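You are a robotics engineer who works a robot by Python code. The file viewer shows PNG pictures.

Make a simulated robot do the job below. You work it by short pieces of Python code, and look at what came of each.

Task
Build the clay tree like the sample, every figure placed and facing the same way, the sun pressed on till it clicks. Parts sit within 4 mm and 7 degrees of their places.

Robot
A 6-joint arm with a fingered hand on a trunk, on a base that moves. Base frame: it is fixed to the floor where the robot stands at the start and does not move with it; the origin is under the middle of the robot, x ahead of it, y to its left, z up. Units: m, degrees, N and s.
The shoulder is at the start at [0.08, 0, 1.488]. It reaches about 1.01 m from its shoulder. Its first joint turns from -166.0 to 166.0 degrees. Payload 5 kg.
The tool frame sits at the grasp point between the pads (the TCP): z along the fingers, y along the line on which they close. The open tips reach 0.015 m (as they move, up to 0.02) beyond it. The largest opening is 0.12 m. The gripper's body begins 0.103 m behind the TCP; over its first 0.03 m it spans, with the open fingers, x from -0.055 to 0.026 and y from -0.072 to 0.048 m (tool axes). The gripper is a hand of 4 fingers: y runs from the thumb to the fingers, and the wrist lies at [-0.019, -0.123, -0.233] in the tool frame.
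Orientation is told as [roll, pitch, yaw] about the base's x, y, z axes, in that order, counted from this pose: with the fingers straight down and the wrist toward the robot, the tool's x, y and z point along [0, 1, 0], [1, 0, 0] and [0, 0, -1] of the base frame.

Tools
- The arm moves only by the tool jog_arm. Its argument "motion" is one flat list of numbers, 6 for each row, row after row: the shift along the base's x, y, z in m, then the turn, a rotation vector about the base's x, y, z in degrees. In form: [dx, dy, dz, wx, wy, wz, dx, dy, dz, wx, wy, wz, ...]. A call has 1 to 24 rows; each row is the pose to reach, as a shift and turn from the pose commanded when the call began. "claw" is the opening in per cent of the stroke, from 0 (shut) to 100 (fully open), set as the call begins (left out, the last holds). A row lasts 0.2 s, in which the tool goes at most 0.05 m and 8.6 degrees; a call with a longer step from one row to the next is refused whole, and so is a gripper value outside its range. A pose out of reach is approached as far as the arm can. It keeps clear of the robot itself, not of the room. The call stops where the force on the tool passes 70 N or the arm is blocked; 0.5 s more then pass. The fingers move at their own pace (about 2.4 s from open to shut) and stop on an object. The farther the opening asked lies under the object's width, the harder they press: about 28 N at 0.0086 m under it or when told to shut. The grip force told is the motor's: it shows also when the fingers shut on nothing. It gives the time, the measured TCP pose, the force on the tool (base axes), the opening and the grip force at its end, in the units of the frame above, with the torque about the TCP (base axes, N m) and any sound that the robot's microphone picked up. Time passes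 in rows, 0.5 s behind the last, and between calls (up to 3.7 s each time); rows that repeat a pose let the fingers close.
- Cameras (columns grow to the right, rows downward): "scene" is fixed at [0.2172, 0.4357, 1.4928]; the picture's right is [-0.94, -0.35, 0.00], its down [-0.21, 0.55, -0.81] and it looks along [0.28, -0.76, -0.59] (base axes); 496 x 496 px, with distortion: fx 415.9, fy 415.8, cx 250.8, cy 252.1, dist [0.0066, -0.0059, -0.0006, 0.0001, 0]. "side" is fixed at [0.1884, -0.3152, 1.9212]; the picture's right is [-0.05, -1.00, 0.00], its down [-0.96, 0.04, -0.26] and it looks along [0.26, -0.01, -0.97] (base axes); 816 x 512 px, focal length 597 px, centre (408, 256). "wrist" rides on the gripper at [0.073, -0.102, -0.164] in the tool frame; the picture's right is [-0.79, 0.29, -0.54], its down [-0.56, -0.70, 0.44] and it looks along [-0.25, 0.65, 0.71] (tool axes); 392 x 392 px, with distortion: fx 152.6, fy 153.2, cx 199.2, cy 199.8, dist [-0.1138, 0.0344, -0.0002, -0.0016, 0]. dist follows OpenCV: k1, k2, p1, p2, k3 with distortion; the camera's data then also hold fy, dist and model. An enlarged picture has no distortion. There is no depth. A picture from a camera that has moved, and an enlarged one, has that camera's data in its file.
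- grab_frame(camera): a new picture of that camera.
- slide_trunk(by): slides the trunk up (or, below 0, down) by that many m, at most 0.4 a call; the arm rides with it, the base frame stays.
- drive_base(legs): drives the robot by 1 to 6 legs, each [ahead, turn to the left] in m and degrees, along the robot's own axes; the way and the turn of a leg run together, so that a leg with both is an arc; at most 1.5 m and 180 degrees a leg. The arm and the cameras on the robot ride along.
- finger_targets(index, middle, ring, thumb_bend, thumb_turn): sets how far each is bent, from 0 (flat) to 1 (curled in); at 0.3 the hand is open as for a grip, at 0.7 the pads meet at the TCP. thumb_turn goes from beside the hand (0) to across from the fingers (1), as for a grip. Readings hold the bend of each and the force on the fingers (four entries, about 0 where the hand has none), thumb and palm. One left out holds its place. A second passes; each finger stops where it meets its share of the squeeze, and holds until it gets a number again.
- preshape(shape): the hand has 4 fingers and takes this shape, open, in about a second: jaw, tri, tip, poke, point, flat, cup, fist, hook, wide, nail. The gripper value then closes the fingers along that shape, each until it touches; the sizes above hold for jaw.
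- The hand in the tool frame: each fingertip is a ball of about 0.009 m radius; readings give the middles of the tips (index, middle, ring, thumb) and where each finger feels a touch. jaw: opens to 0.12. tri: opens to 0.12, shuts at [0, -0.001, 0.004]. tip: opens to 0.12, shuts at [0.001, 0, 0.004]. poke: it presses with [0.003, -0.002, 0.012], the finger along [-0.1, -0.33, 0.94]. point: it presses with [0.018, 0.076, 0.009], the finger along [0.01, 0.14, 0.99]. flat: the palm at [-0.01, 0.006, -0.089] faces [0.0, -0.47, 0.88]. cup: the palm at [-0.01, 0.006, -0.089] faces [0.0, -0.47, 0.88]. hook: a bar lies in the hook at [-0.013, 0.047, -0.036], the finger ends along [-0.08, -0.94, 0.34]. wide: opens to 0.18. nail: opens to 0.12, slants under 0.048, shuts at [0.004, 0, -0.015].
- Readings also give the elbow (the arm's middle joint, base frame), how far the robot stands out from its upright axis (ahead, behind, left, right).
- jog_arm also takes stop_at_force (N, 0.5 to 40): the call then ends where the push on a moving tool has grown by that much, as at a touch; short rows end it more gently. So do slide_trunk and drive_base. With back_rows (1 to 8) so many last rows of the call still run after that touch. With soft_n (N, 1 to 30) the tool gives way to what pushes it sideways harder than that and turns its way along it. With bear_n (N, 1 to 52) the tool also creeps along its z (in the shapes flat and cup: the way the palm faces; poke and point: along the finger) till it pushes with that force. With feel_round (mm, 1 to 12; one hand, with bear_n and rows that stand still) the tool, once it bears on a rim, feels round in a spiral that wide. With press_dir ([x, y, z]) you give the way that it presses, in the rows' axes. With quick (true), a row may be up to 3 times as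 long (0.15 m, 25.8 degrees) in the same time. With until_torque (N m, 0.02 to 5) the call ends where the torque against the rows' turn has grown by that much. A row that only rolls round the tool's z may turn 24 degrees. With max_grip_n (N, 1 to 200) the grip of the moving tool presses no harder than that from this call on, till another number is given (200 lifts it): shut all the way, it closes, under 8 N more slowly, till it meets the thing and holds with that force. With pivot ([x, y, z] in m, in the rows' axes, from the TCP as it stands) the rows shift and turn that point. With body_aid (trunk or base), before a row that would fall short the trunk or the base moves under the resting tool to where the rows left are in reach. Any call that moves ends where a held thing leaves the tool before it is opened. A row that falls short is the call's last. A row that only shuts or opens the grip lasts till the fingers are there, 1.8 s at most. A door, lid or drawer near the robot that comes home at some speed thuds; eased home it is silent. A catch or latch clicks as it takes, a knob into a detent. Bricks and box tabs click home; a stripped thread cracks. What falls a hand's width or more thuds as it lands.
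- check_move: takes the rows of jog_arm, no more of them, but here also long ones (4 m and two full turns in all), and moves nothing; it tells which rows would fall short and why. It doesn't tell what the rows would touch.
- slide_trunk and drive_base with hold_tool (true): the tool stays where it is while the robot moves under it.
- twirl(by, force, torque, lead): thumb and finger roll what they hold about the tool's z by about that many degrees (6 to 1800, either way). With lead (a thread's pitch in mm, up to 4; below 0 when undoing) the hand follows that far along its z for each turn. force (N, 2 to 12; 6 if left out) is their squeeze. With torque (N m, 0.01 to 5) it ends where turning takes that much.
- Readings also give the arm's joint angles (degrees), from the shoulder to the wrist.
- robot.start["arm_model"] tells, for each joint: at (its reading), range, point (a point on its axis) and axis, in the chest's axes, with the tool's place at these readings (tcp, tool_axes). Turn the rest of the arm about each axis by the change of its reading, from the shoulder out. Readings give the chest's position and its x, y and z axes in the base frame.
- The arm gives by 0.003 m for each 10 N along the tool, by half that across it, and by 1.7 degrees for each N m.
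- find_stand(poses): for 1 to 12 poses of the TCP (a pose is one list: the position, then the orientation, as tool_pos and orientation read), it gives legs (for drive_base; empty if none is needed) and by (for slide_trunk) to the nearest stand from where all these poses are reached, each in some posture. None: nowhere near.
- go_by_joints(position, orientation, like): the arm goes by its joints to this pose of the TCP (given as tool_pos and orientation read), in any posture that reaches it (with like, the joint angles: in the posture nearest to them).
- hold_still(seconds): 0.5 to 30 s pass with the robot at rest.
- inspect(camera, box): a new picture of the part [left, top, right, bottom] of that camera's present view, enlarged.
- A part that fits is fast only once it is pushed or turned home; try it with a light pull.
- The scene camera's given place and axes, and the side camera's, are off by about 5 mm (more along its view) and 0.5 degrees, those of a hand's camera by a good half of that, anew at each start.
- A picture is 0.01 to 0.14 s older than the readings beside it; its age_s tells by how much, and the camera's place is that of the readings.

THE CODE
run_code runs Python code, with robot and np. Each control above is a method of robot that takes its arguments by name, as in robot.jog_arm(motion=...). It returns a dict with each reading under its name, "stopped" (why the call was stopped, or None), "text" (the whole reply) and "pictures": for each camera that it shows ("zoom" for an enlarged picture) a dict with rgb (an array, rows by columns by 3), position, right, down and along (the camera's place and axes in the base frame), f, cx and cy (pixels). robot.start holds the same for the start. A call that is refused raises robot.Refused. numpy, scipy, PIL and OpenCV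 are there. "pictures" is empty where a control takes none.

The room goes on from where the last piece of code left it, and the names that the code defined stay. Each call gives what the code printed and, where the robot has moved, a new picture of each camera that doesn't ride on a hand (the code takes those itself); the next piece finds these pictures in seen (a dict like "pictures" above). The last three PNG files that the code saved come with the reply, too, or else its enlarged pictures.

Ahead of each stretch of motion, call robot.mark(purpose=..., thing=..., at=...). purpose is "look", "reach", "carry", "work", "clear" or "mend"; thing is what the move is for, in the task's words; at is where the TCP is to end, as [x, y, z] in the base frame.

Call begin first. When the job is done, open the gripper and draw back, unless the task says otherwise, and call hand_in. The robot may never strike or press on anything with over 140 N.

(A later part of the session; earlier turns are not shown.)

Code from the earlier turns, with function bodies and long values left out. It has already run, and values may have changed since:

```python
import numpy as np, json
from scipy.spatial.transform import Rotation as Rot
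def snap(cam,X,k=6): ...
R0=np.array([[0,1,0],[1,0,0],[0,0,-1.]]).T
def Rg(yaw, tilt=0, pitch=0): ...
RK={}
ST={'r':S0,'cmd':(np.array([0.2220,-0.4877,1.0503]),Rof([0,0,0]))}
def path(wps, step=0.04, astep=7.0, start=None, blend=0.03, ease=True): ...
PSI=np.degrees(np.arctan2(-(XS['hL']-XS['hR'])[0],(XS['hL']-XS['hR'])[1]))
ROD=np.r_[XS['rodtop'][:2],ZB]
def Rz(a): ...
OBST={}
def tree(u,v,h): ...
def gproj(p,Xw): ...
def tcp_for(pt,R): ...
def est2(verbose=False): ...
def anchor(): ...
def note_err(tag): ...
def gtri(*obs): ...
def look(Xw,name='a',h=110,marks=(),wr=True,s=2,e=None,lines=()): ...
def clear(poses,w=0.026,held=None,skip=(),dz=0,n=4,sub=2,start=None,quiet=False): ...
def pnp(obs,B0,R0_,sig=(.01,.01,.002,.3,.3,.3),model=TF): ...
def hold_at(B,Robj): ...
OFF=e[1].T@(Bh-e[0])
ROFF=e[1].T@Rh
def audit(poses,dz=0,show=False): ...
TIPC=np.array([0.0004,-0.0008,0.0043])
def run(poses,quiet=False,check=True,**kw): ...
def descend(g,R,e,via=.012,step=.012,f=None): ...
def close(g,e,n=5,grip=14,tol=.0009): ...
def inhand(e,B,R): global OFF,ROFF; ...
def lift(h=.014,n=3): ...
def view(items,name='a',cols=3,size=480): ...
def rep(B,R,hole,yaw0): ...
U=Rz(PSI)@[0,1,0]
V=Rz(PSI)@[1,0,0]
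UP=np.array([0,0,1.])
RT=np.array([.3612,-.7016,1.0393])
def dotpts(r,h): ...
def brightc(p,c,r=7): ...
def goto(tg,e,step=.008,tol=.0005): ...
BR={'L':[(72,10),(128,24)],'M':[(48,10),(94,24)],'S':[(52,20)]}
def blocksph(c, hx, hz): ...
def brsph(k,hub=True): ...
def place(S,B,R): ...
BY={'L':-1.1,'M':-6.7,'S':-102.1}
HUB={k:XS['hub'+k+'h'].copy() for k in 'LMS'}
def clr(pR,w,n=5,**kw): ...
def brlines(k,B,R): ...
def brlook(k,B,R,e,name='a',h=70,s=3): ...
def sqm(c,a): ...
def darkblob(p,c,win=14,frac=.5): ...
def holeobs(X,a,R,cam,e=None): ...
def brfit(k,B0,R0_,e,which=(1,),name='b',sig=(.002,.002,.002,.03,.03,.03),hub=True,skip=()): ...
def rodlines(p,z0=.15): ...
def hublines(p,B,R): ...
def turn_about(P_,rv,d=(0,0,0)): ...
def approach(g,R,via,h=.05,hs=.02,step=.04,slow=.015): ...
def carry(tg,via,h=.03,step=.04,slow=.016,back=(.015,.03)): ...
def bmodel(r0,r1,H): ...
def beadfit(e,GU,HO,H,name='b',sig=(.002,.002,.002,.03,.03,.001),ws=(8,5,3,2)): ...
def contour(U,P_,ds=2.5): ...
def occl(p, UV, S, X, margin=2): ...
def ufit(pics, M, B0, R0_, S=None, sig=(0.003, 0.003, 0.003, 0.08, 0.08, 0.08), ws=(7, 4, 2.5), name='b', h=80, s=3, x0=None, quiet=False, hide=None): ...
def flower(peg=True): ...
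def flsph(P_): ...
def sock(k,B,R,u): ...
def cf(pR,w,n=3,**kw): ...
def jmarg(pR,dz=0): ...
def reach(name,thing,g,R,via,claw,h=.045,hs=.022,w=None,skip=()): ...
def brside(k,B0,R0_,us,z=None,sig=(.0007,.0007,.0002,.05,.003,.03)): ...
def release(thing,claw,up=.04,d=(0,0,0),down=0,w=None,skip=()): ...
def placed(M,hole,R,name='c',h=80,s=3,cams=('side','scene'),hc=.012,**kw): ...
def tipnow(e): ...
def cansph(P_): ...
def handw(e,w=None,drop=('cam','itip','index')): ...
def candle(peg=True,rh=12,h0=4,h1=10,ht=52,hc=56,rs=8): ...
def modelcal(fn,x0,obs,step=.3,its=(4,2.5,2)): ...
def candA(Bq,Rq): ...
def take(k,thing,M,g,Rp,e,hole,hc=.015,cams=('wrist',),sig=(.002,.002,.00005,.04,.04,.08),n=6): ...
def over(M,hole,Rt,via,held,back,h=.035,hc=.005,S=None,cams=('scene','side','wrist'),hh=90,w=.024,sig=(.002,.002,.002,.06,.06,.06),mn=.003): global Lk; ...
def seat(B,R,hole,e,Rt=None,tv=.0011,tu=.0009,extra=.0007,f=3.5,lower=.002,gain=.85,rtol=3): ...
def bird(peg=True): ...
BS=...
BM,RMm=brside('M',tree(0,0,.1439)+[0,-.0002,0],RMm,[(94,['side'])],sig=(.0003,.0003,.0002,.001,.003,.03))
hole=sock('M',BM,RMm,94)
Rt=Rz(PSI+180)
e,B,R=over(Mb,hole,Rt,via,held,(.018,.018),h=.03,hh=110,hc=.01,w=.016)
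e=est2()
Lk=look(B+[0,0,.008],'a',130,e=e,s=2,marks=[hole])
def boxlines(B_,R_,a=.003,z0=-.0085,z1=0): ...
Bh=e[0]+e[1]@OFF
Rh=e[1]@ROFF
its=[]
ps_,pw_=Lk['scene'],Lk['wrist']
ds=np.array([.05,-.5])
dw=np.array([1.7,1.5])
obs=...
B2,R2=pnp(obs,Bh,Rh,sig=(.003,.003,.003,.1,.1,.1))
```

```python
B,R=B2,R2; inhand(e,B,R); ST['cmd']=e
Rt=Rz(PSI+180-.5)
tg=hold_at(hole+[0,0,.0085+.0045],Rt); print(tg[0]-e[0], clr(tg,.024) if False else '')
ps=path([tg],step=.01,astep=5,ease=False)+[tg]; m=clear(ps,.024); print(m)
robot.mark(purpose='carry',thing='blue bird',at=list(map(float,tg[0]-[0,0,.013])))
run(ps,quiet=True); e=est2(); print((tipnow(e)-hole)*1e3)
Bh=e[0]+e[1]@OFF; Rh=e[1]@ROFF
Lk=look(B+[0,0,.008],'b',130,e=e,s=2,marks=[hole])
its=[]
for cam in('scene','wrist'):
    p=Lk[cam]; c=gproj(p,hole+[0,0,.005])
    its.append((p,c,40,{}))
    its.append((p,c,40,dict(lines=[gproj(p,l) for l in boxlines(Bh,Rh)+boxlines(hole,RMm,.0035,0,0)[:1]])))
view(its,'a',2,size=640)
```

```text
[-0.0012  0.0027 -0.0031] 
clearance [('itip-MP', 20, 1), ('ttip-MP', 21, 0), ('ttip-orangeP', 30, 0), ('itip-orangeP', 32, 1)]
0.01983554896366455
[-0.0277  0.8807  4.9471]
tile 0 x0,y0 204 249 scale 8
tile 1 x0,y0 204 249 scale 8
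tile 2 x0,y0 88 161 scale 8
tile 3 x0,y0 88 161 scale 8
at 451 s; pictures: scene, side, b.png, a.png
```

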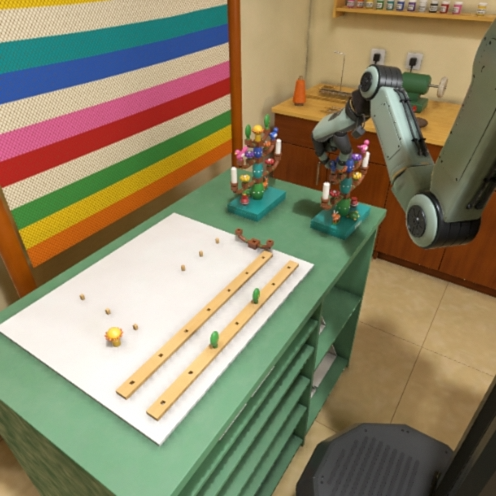

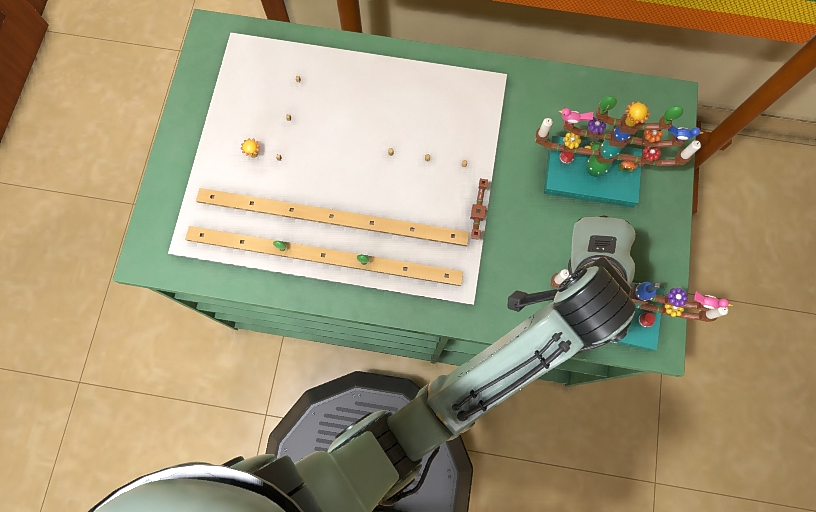

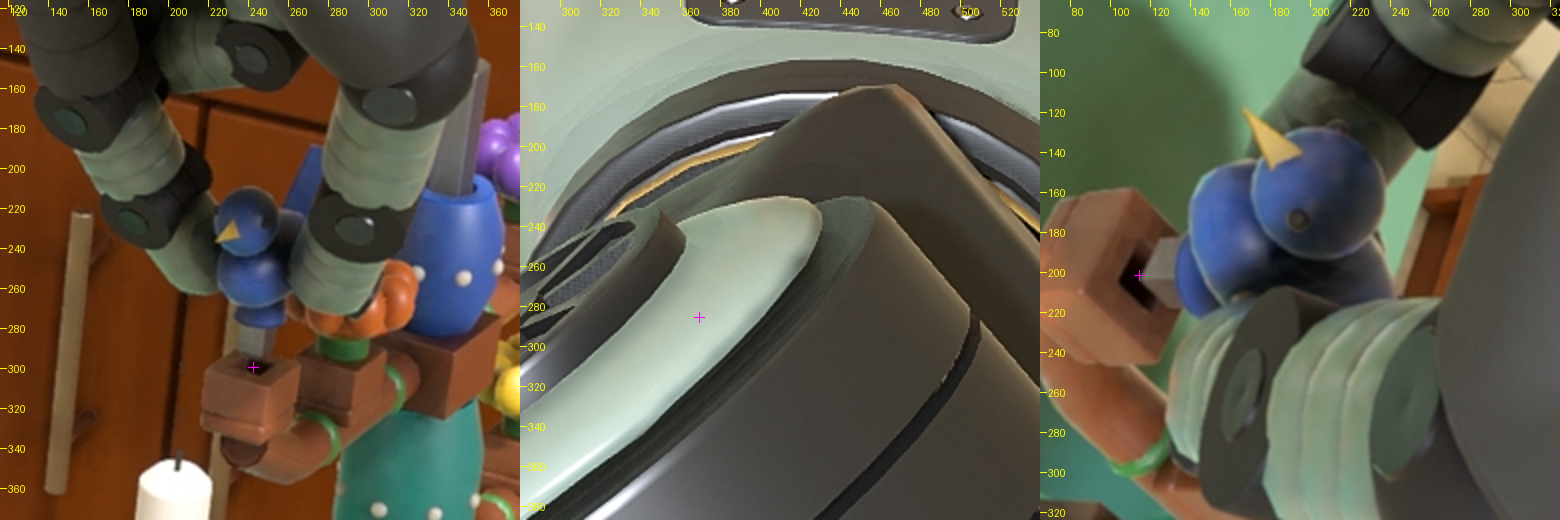

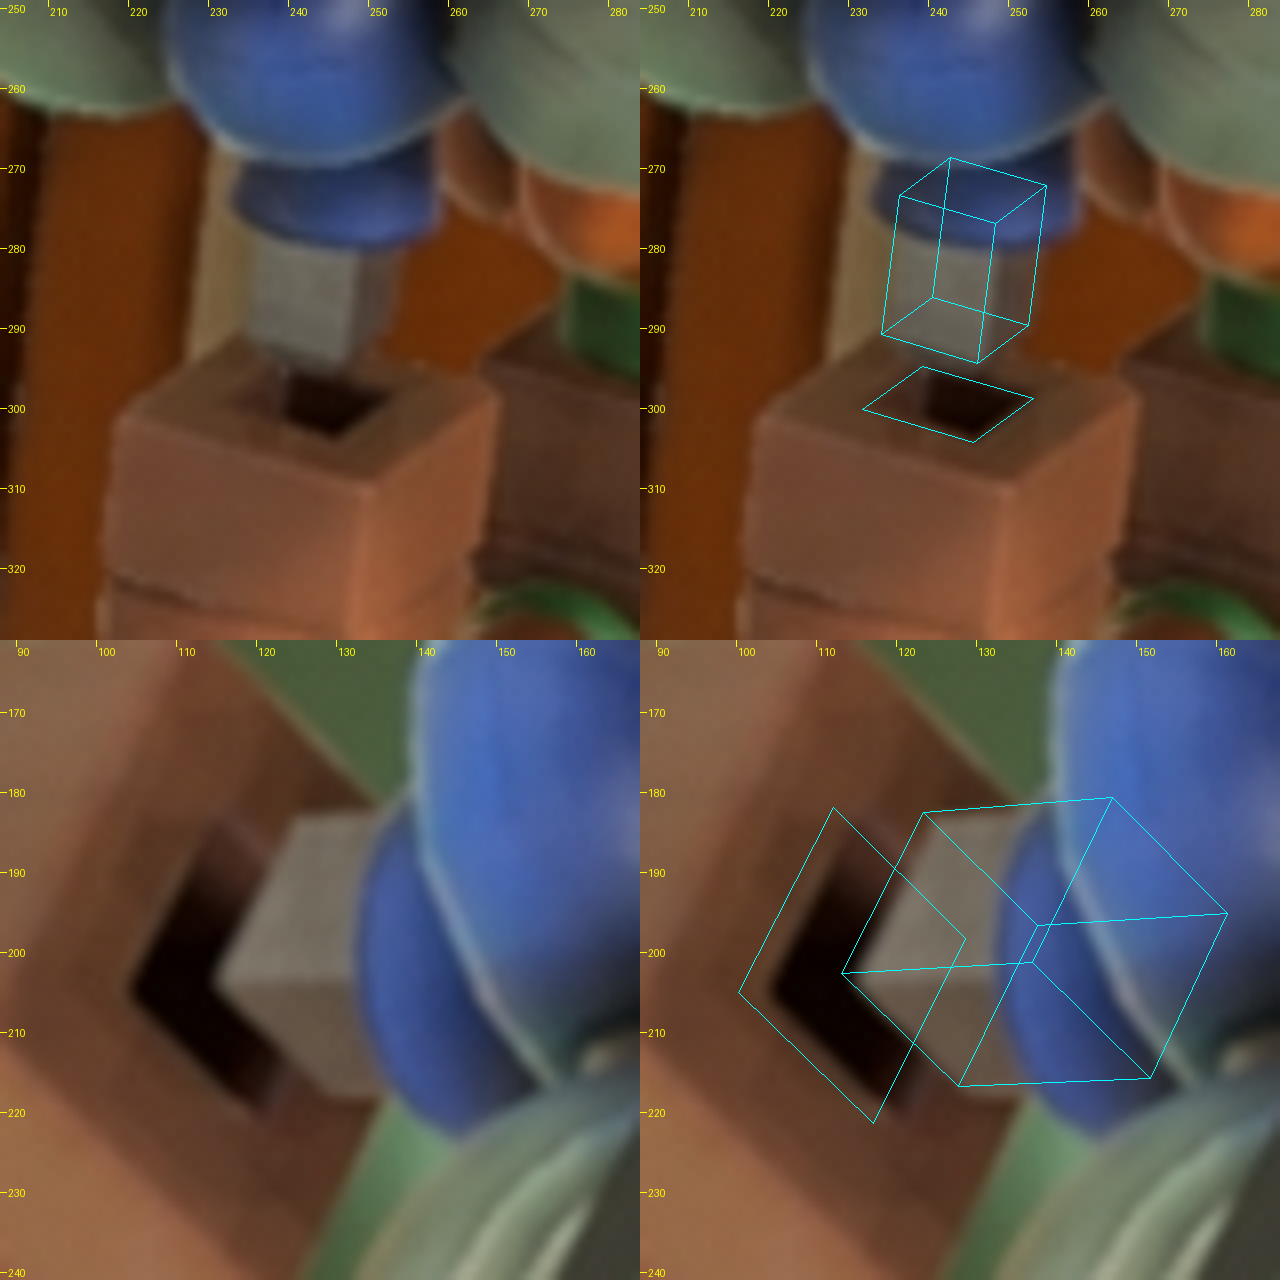

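```python
ps_,pw_=Lk['scene'],Lk['wrist']; ds=np.array([.2,-.5]); dw=np.array([3.6,.1])
obs=[(ps_,(3,-3,-8.5),np.array([247.1,294.5])-ds),(ps_,(-3,-3,-8.5),np.array([234.5,291.3])-ds),(ps_,(3,3,-8.5),np.array([253,289.6])-ds),
(pw_,(3,-3,-8.5),np.array([114.5,203.9])-dw),(pw_,(-3,-3,-8.5),np.array([124.9,182.9])-dw),(pw_,(3,3,-8.5),np.array([129,217.8])-dw)]
B2,R2=pnp(obs,Bh,Rh,sig=(.002,.002,.002,.01,.01,.01)); rep(B2,R2,hole,PSI+180); print('v,u',(B2+R2@[0,0,-.0085]-hole)@np.c_[V,U]*1e3)
```

```text
res [-0.2  0.2  0.4 -0.2  0.2  0.3  0.1 -0.3  0.   0.1  0.2 -0.2]
tip-hole mm [-0.4  1.5  4.9] rot err [-0.2 -0.3 -0.8]
v,u [-0.7403  1.3331]
at 451 s; pictures: none, as the robot has not moved
```

```python
B,R=B2,R2
e=seat(B,R,hole,e,Rt=Rt,rtol=2,lower=.001)
print(ST['r']['grasp_force'],ST['r'].get('force'))
Lk=look(hole+[0,0,.012],'a',110,e=e,s=2,marks=[hole])
```

```text
after trim tip-hole [-0.   0.5  4.1]
t 452.3 stop None p [ 0.3898 -0.611   1.0152] o [-18.9, 3.3, -13.8] p-cmd mm [-0.5 -0.   0.1] F [0.7, 0.2, 0.6] w 0.0107 g 13.5 q [46.7, 5.0, 0.0, 117.6, 11.6, -86.2, -47.9] chest [0.0167, -0.1916, 1.4995]
    ['touch: [[0.0014, 0.0064, 0.0047], -, -, [0.0012, -0.0102, 0.0046]]']
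base-hole [ 0.1 -0.1 -0.3]
13.5 None
at 452 s; pictures: scene, side, a.png
```

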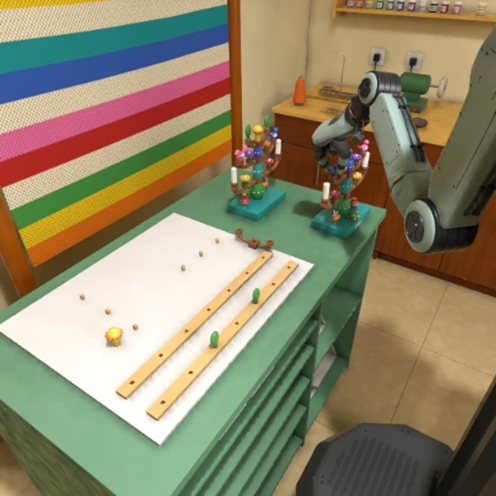

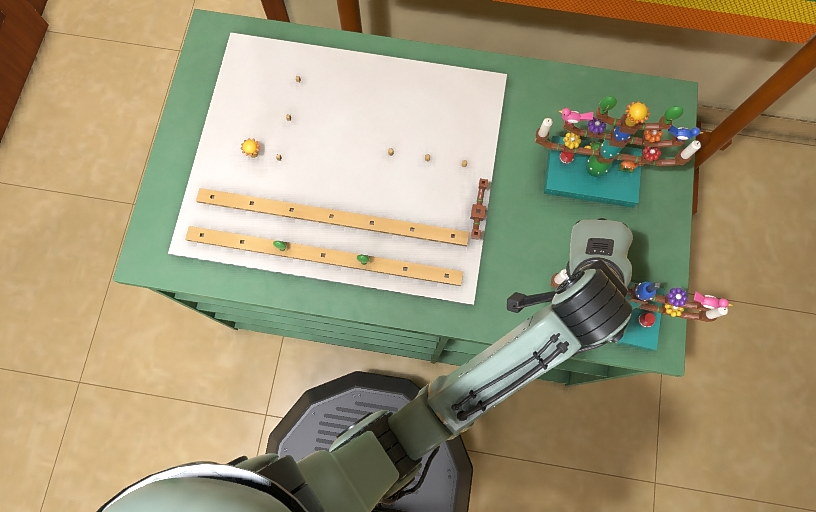

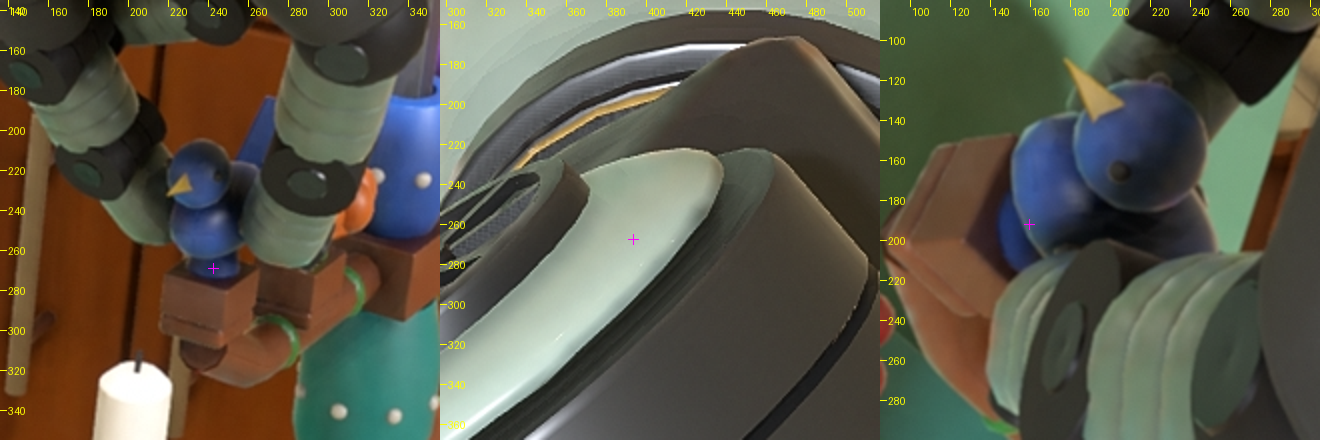

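```python
hp=sock('M',BM,RMm,-94); print(hp)
Bp,Rp_=placed(bird(False),hp,Rz(PSI),cams=('side',),name=None)
p0=snap('side',hp+[0,0,.015])
anchor(); c,Rc=ST['cmd']
robot.mark(purpose='work',thing='medium branch',at=list(map(float,c-.0019*V)))
run([(c-.0019*V,Rc)]*2,check=False); e2=est2(); print('moved v,u,z',(e2[0]-e[0])@np.c_[V,U,UP]*1e3)
Bp2,Rp2=placed(bird(False),hp,Rz(PSI),cams=('side',),name='c')
print((Bp2-Bp)@np.c_[V,U,UP]*1e3, (Bp2-ROD)@np.c_[V,U,UP]*1e3)
```

```text
[ 0.3352 -0.792   0.9981]
  placed: vs socket mm [-0.1  0.4  0.7] rot vs tree [-0.6 -0.6 -2.8]
t 452.8 stop None p [ 0.3869 -0.6113  1.015 ] o [-18.9, 3.3, -13.9] p-cmd mm [-1.7 -0.1 -0.5] F [0.1, 0.8, 1.0] w 0.0107 g 14.0 q [46.9, 4.7, 0.0, 117.7, 11.8, -86.2, -48.1] chest [0.0165, -0.1913, 1.4996]
    ['touch: [[0.0011, 0.0069, 0.0051], -, -, [0.0007, -0.0111, 0.0042]]', "joints allow a turn about the tool's z of: [130.0, -50.0]"]
moved v,u,z [-2.0415 -0.0602 -1.459 ]
  placed: vs socket mm [1.7 0.6 2.3] rot vs tree [-1.3 -0.3 -1.7]
[1.7966 0.2498 1.5743] [  0.1445 -93.4243 170.1836]
at 453 s; pictures: scene, side, c.png
```

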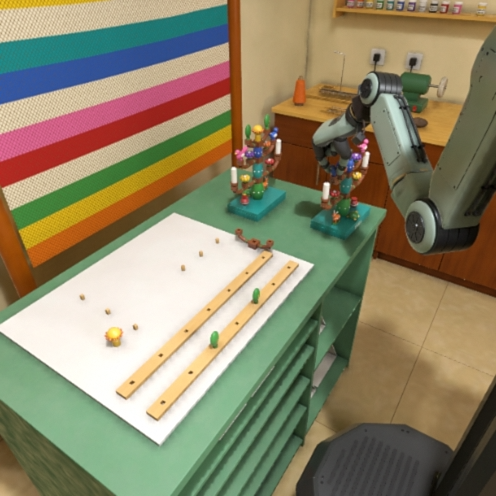

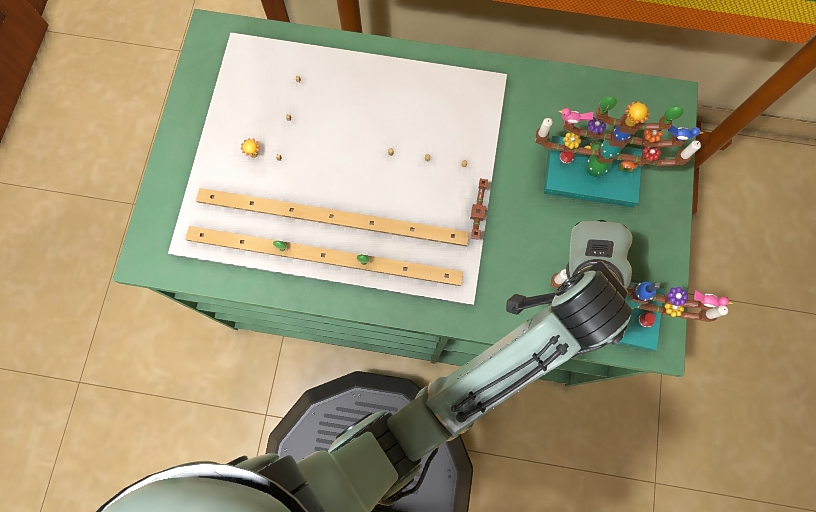

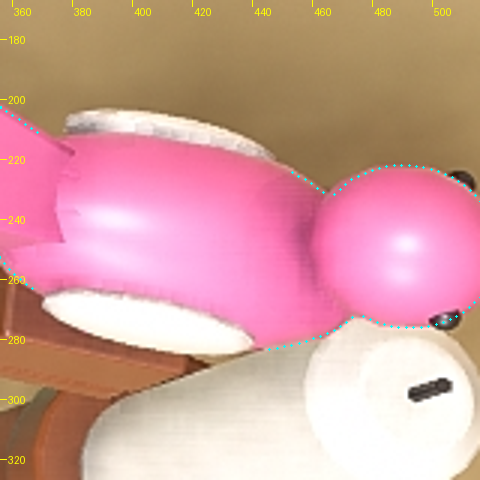

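```python
release('blue bird',24,up=.045)
print(BR,HUB,BY,RK)
print({k:np.array(v).shape for k,v in OBST.items()})
```

```text
clearance [('itip-MP', 9, 0), ('ttip-MP', 12, 0), ('ttip-orangeP', 25, 0), ('itip-orangeP', 27, 0)]
{'L': [(72, 10), (128, 24)], 'M': [(48, 10), (94, 24)], 'S': [(52, 20)]} {'L': array([ 0.8454, -0.3941,  0.8271]), 'M': array([ 0.8076, -0.2172,  0.8272]), 'S': array([ 0.5626, -0.4673,  0.8271])} {'L': -1.1, 'M': -6.7, 'S': -102.1} {'orange': array([ 0.5167, -0.4151,  0.8193]), 'pot': array([ 0.5335, -0.3369,  0.8193]), 'candleA': array([ 0.5503, -0.2586,  0.8193]), 'empty': array([ 0.567 , -0.1804,  0.8193]), 'deer': array([ 0.5838, -0.1022,  0.8193]), 'pink': array([ 0.6005, -0.0239,  0.8193]), 'red': array([0.6173, 0.0543, 0.8193]), 'purple': array([ 0.4386, -0.3984,  0.8193]), 'candleB': array([ 0.4554, -0.3201,  0.8193]), 'leafA': array([ 0.4721, -0.2419,  0.8193]), 'turtle': array([ 0.4889, -0.1636,  0.8193]), 'leafB': array([ 0.5057, -0.0854,  0.8193]), 'yellow': array([ 0.5224, -0.0072,  0.8193]), 'blue': array([0.5392, 0.0711, 0.8193]), 'green': array([0.6729, 0.0655, 0.809 ]), 'teal': array([ 0.6641, -0.1929,  0.809 ]), 'bluebead': array([ 0.7135, -0.2558,  0.809 ]), 'sun': array([ 0.7108, -0.0229,  0.8091])}
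{'rod': (52, 4), 'sample': (87, 4), 'leafA': (5, 4), 'leafB': (5, 4), 'sun': (2, 4), 'S': (95, 4), 'potP': (2, 4), 'pin0': (2, 4), 'pin1': (2, 4), 'pin2': (2, 4), 'pin3': (2, 4), 'pin4': (2, 4), 'pin5': (2, 4), 'turtleP': (4, 4), 'deerP': (9, 4), 'greenP': (20, 4), 'LP': (175, 4), 'tealP': (20, 4), 'redP': (9, 4), 'yellowP': (9, 4), 'candleAP': (9, 4), 'candleBP': (9, 4), 'MP': (163, 4), 'blueP': (20, 4), 'orangeP': (9, 4), 'purpleP': (9, 4), 'pinkP': (12, 4)}
at 455 s; pictures: scene, side, 1498_zoom.png
```

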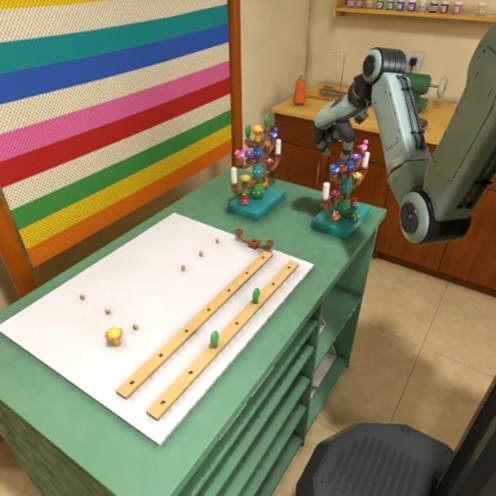

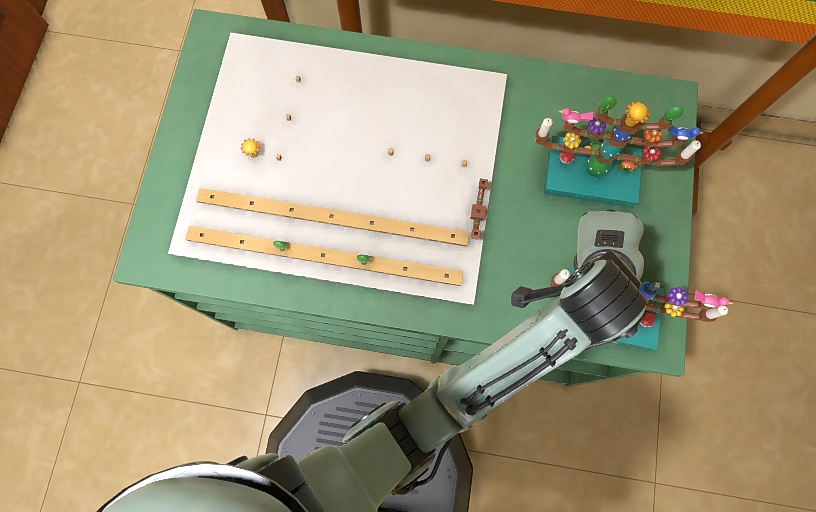

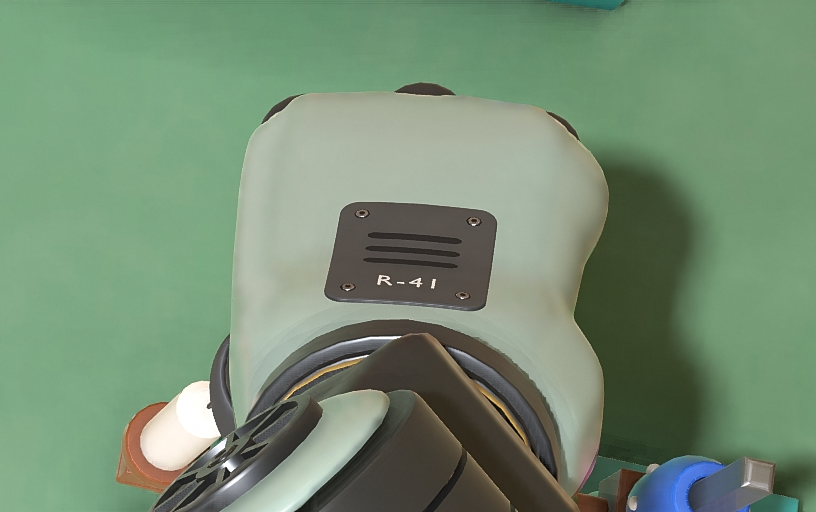

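```python
hp=tree(-94,0,168) if False else sock('M',BM,Rz(PSI),-94); hb=sock('M',BM,Rz(PSI),94)
Bp2,Rp2=placed(bird(False),hp,Rz(PSI),cams=('side',),name=None)
e=est2()
Lk=look(hb+[0,0,.012],'a',130,e=e,s=2,marks=[hb])
Bb,Rb=ufit({c:Lk[c] for c in('scene','wrist')},bird(False),hb,Rz(PSI+180),S=handw(e),sig=(.001,.001,.001,.05,.05,.08),name='c',h=90)
print((Bb-hb)@np.c_[V,U,UP]*1e3,Rot.from_matrix(Rz(-PSI-180)@Rb).as_euler('xyz',degrees=True))
OBST['blueBirdP']=place(BS,hb,Rz(PSI+180))
BS0,RS0=brfit('S',HUB['S'],Rz(BY['S']),e,which=(1,-1),sig=(.002,.002,.0002,.003,.003,.03),skip=(('wrist',0),))
print(BS0,Rot.from_matrix(RS0).as_euler('xyz',degrees=True))
```

```text
placed: vs socket mm [0.5 0.4 1.3] rot vs tree [-0.2 -0.6 -1.4]
shift mm [-0.35  0.53  0.35] rot [-1.1 -1.1 -1. ] res [(78, -0.8, 0.8), (99, -0.2, 0.5)]
[-0.4746  0.4156  0.3495] [ 0.7772  1.3334 -0.982 ]
res [-0.1  0.2 -0.2 -0.2  0.1  0.2 -0.2 -0.1  0.   0.  -0.1 -0.1]
hub bottom - rod mm [ 201.43  234.31 -230.19] rot (about v,u,z) [  0.01  -0.   -86.97]
[ 0.5626 -0.4673  0.8271] [   0.0067   -0.0016 -102.0918]
at 455 s; pictures: a.png, c.png, b.png
```

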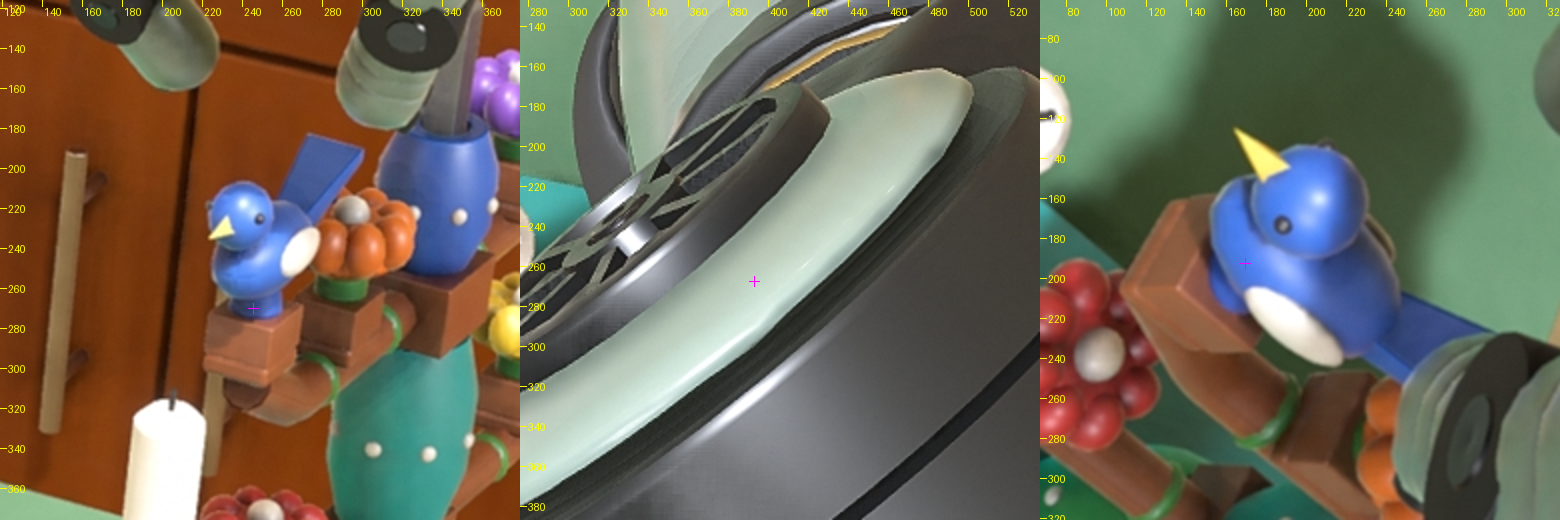

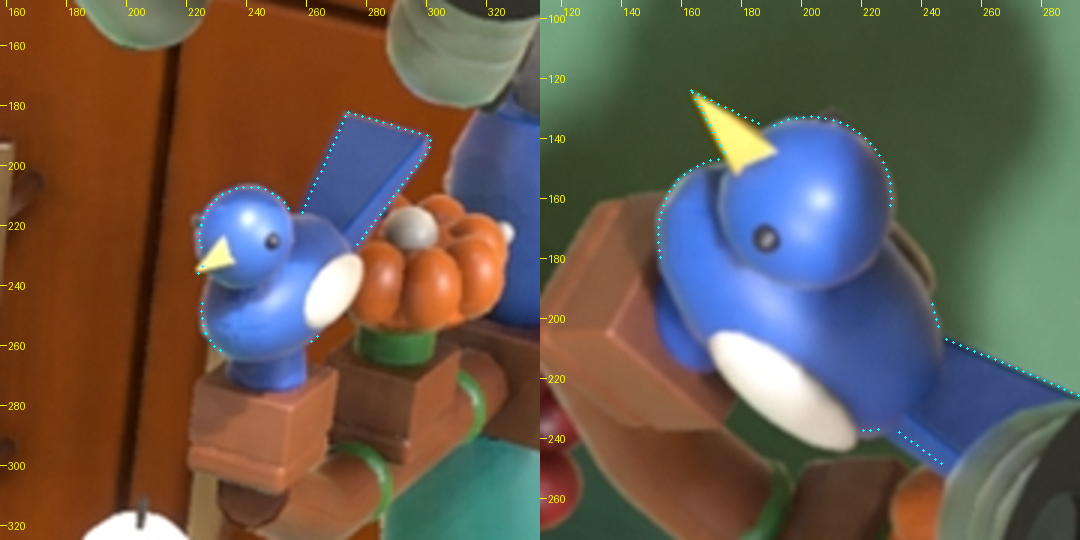

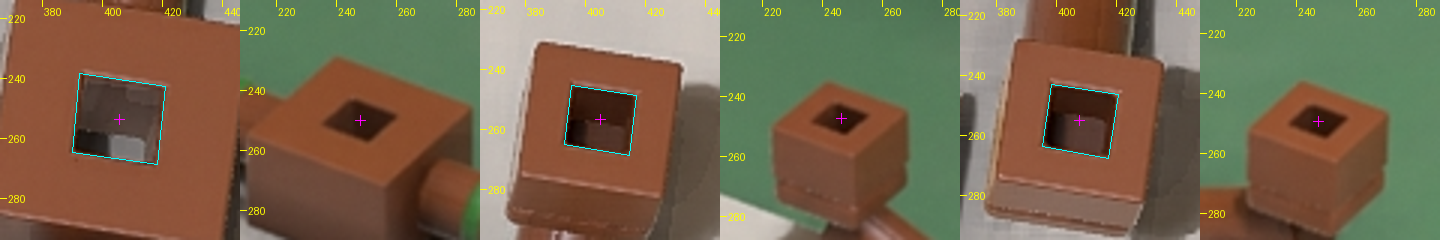

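```python
print(TIPC)
hubP=tree(0,0,196) if False else ROD+[0,0,.196]; print(ROD,hubP,RT)
gp=HUB['S']-[0,0,.005]
for yaw in(-102.1,77.9):
  for tilt in(-15,-8,0,5,8,12):
    for pitch in (0,):
        Rp=Rg(yaw,tilt,pitch); g=tcp_for(gp,Rp)
        Rq=Rg(PSI,tilt,pitch); q=tcp_for(hubP-[0,0,.005],Rq)
        try: a=jmarg((g,Rp))
        except: a=None
        try: b=(jmarg((q,Rq)),jmarg((q+[0,0,.04],Rq)))
        except: b=None
        print(yaw,tilt,'| pick',a,cf((g,Rp),.04,4),'| place',b,cf((q,Rq),.036,3))
```

```text
[ 0.0004 -0.0008  0.0043]
[ 0.3612 -0.7016  0.8302] [ 0.3612 -0.7016  1.0262] [ 0.3612 -0.7016  1.0393]
-102.1 -15 | pick 24 ttip-mat 4 ttip-S 7 itip-S 7 itip-mat 7 | place (28, 22) ttip-rod 12 itip-blueP 12 itip-rod 12
-102.1 -8 | pick 26 ttip-mat 4 ttip-S 7 itip-S 7 itip-mat 7 | place (24, 18) ttip-rod 12 itip-blueP 12 itip-rod 12
-102.1 0 | pick 31 ttip-mat 4 ttip-S 7 itip-S 7 itip-mat 7 | place (20, 15) ttip-rod 12 itip-blueP 12 itip-rod 12
-102.1 5 | pick 30 ttip-mat 4 ttip-S 7 itip-S 7 itip-mat 7 | place (18, 13) ttip-rod 12 itip-blueP 12 itip-rod 12
-102.1 8 | pick 28 ttip-mat 4 ttip-S 7 itip-S 7 itip-mat 7 | place (17, 12) ttip-rod 12 itip-rod 12 itip-blueP 12
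-102.1 12 | pick 26 ttip-mat 4 curl-S 4 ttip-S 7 itip-S 7 | place (15, 11) ttip-rod 12 itip-rod 12 itip-blueP 12
77.9 -15 | pick 25 itip-mat 3 ttip-S 7 itip-S 7 cam-candleBP 8 | place (28, 22) ttip-rod 12 itip-blueP 12 itip-rod 12
77.9 -8 | pick 24 itip-mat 3 ttip-S 7 itip-S 7 ttip-mat 8 | place (24, 18) ttip-rod 12 itip-blueP 12 itip-rod 12
77.9 0 | pick 15 itip-mat 3 ttip-S 7 itip-S 7 ttip-mat 8 | place (20, 15) ttip-rod 12 itip-blueP 12 itip-rod 12
77.9 5 | pick -99 itip-mat 3 ttip-S 7 itip-S 7 ttip-mat 8 | place (18, 13) ttip-rod 12 itip-blueP 12 itip-rod 12
77.9 8 | pick -99 wrist-sample 2 itip-mat 3 ttip-S 7 itip-S 7 | place (17, 12) ttip-rod 12 itip-rod 12 itip-blueP 12
77.9 12 | pick -99 wrist-sample -14 itip-mat 3 curl-S 4 ttip-S 7 | place (15, 11) ttip-rod 12 itip-rod 12 itip-blueP 12
at 455 s; pictures: none, as the robot has not moved
```

```python
Rp=Rg(-102.1,8); g=tcp_for(HUB['S']-[0,0,.005],Rp)
via=[(np.array([.45,-.535,1.045]),Rg(-50,-8))]
e=reach('S','short branch',g,Rp,via,34,h=.04,hs=.022)
Lk=look(HUB['S'],'a',130,e=e,s=2,marks=[HUB['S']],lines=brlines('S',HUB['S'],Rz(BY['S']))[:2])
```

```text
clearance [('itip-S', 14, 16), ('ttip-S', 15, 16), ('ttip-blueBirdP', 18, 1), ('itip-blueBirdP', 26, 0)]
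rows 18 margin 20.0 at 7 qmin [  5.   4.  75. -37. -93. -42.] qmax [ 45.  12. 124.  10. -79.  93.] maxstep 11.0
t 459.1 stop None p [ 0.5599 -0.4686  0.8484] o [8.0, 0.4, -102.2] p-cmd mm [-1.6 -0.7  0.1] F [-0.2, 0.3, 0.7] w 0.0399 g 0.0 q [5.4, 11.6, 0.0, 79.4, -36.4, -81.6, 90.7] chest [0.0165, -0.1915, 1.4996]
    ["joints allow a turn about the tool's z of: [90.0, -240.0]"]
screw shift mm [-0.31  0.21 -0.14]
above S est-cmd mm [-0.6  0.3 -0.6] deg [ 0.32 -0.15 -0.07]
at 459 s; pictures: scene, side, a.png
```

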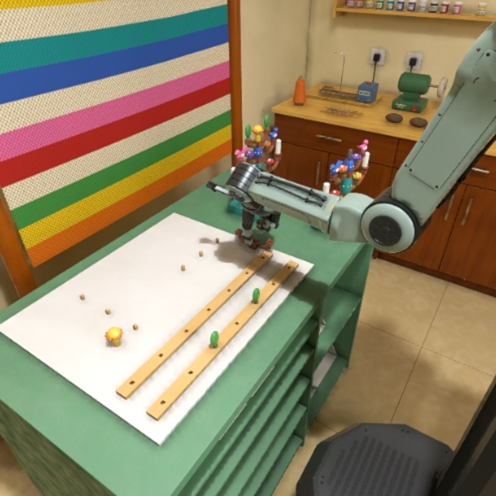

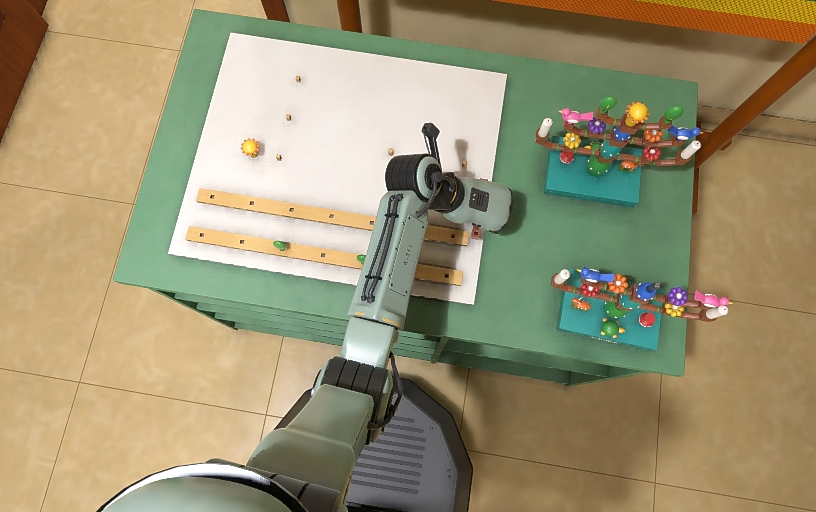

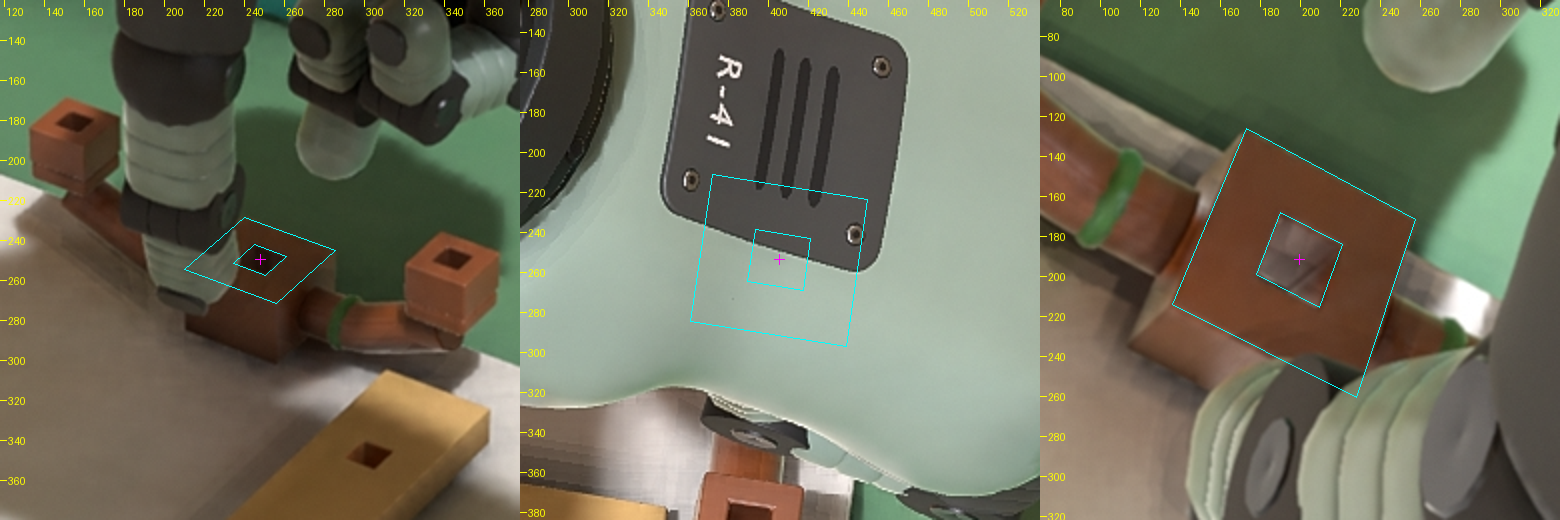

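```python
for nm,hh_,RR in(('pink',hp,Rz(PSI)),('blue',hb,Rz(PSI+180))):
    Bx,Rx=placed(bird(False),hh_,RR,name=None)
RMm=Rz(PSI)
e=descend(g,Rp,e); e=close(g,e,n=5)
B,R=brfit('S',HUB['S'],Rz(BY['S']),e,which=(1,-1),sig=(.002,.002,.0003,.01,.02,.04),skip=(('side',0),('side',52)))
print(B-HUB['S'],Rot.from_matrix(R).as_euler('xyz',degrees=True))
```

```text
placed: vs socket mm [0.8 0.1 0.5] rot vs tree [-0.  -0.7 -1.4]
  placed: vs socket mm [-0.1 -0.1  0.1] rot vs tree [  0.7   0.6 179.1]
screw shift mm [-0.06  0.01 -0.02]
at grasp est-cmd mm [0.  1.1 0.6] deg [ 0.37 -0.12  0.02]
t 461.2 stop None p [ 0.5609 -0.4668  0.8266] o [8.0, 0.4, -102.1] p-cmd mm [-0.6  2.1  0.8] F [0.4, -0.2, 0.1] w 0.0237 g 13.5 q [5.4, 12.0, 0.0, 75.2, -36.7, -78.6, 92.9] chest [0.0167, -0.1916, 1.4996]
    ['mean force: [-0.12, 0.12, -0.05]', 'touch: [[0.0015, 0.0151, 0.004], -, -, [0.0002, -0.011, 0.0032]]', "joints allow a turn about the tool's z of: [90.0, -210.0]"]
[0.0013, 0.0207, 0.0053] [0.0002, -0.0174, 0.0032] [12.1, 0.1, 0.0, 0.1, 12.1, 0.1]
res [  8.   -2.5  -3.2 -10.6  -1.3   2.7  -1.    0.8   0.2   0.3]
hub bottom - rod mm [ 200.17  232.77 -230.03] rot (about v,u,z) [ -0.29   0.76 -85.16]
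[-0.0012 -0.0018  0.0001] [  -0.2884    0.7595 -100.2867]
at 461 s; pictures: scene, side, b.png
```

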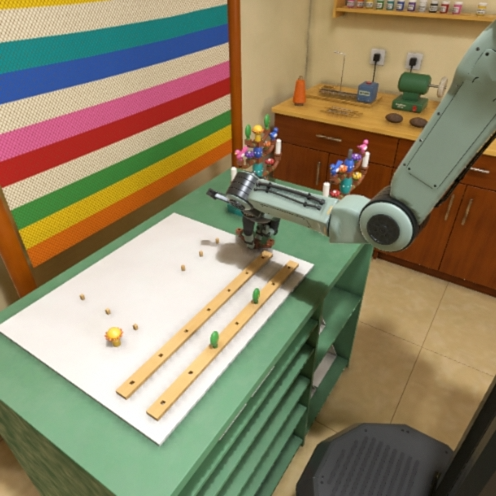

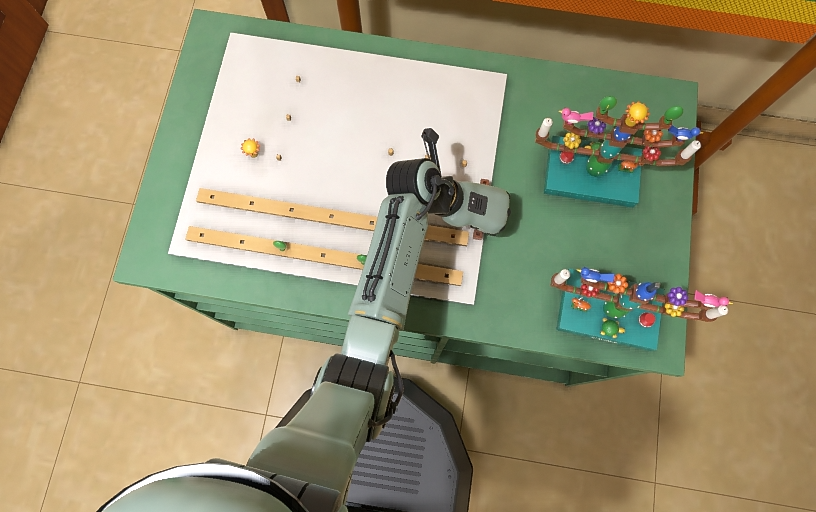

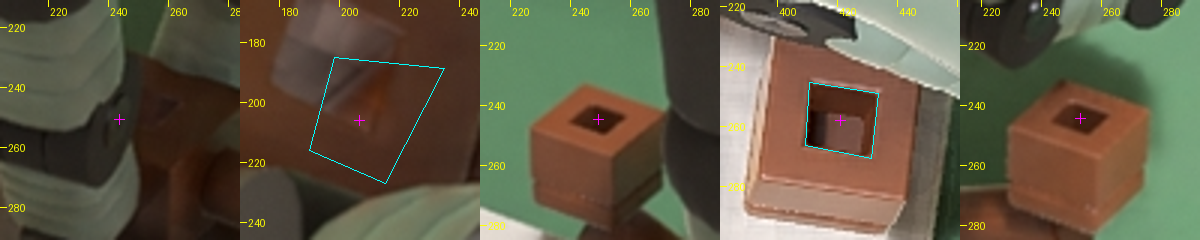

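```python
B,R=brfit('S',B,R,e,which=(1,-1),hub=False,sig=(.003,.003,.0003,.01,.01,.05),skip=(('side',52),))
print(B-HUB['S'],Rot.from_matrix(R).as_euler('xyz',degrees=True))
inhand(e,B,R); print(OFF,Rot.from_matrix(e[1].T@R@R0).as_euler('xyz',degrees=True))
SS=brsph('S'); heldS=place(SS,OFF,ROFF)
OB_S=OBST.pop('S')
tg=hold_at(RT+[0,0,.018+.006],Rz(PSI)); print(tg[0],jmarg(tg),cf(tg,.024,held=heldS))
c0,R0c=ST['cmd']
via=[(c0+[0,0,.06],R0c),(np.array([.50,-.55,1.02]),Rg(-60,8))]
ps=path(via+[(tg[0]+[.03,.03,.03],tg[1])],step=.04,blend=.03,ease=True); ps+=path([(tg[0]+[0,0,.012],tg[1]),tg],start=ps[-1],step=.016,blend=.01,ease=False)+[tg]
clear(ps[3:],.024,held=heldS,n=6,start=ps[2]); audit(ps)
```

```text
res [ 0.2  0.3  0.1  0.  -0.2 -0. ]
hub bottom - rod mm [ 200.45  231.64 -229.99] rot (about v,u,z) [ -0.11   0.77 -85.99]
[-0.001  -0.0029  0.0002] [  -0.1126    0.7726 -101.1162]
[ 0.0005  0.0026 -0.0006] [ 0.5209 -8.1525 -0.9956]
[ 0.3586 -0.7013  1.0626] 12 held-rod 4 itip-rod 14 ttip-rod 19
clearance [('held-rod', 4, 15), ('itip-rod', 14, 15), ('ttip-rod', 19, 15), ('ttip-blueBirdP', 28, 8), ('held-blueBirdP', 32, 15), ('held-pinkP', 32, 15)]
rows 20 margin 9.5 at 14 qmin [   5.    5.   79.  -37. -106.  -43.] qmax [ 65.  26. 116.  37. -82.  91.] maxstep 11.0
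at 461 s; pictures: b.png
```

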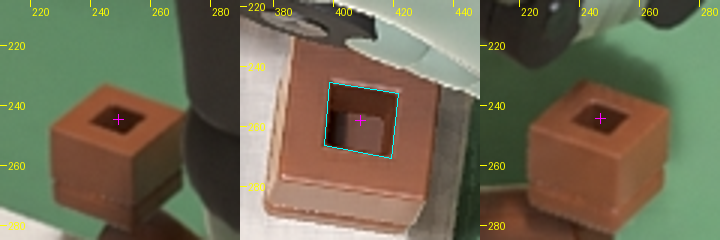

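```python
robot.mark(purpose='carry',thing='short branch',at=list(map(float,tg[0]-[0,0,.037])))
lift(.014,3); assert ST['r']['grasp_force']>12.5
ps=path(via+[(tg[0]+[.03,.03,.03],tg[1])],step=.04,blend=.03,ease=False); ps+=path([(tg[0]+[0,0,.012],tg[1]),tg],start=ps[-1],step=.016,blend=.01,ease=False)+[tg]
assert clear(ps,.024,held=heldS,n=6,skip=('mat',))>.003 and audit(ps)
run(ps); e=note_err('over rod'); B0=e[0]+e[1]@OFF; Ro=e[1]@ROFF
B,R=brfit('S',B0,Ro,e,which=(1,-1))
Lk=look(B0-[0,0,.012],'a',130,e=e,s=2,marks=[RT],lines=brlines('S',B,R)[:2])
```

```text
grip 14.0 0.0236 [11.8, 0.1, 0.0, 0.0, 12.0, 0.1]
clearance [('held-rod', 4, 17), ('itip-rod', 14, 17), ('ttip-rod', 19, 17), ('ttip-blueBirdP', 28, 10), ('held-blueBirdP', 32, 17), ('held-pinkP', 32, 17)]
rows 19 margin 9.5 at 13 qmin [   5.    5.   85.  -36. -106.  -43.] qmax [ 65.  26. 115.  37. -82.  88.] maxstep 11.0
t 466.0 stop None p [ 0.3579 -0.7019  1.0632] o [8.4, -0.1, -15.8] p-cmd mm [-0.7 -0.6  0.6] F [-0.5, 0.5, -1.1] w 0.0236 g 14.0 q [64.5, 26.4, 0.0, 93.6, 36.5, -102.7, -43.3] chest [0.0166, -0.1919, 1.4996]
    ['touch: [[0.0015, 0.0155, 0.0042], -, -, [-0.0006, -0.0113, 0.0029]]', "joints allow a turn about the tool's z of: [110.0, -30.0]"]
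screw shift mm [ 0.02 -0.24  0.15]
over rod est-cmd mm [-0.  -1.6 -0.1] deg [0.29 0.21 0.31]
res [ 0.6 -0.  -1.2  0.3 -0.3  0.   0.9  0.7 -0.8 -0.  -2.8 -0.   0.4 -3. ]
hub bottom - rod mm [-0.92 -0.85  4.71] rot (about v,u,z) [0.28 2.23 0.46]
at 466 s; pictures: scene, side, b.png, a.png
```

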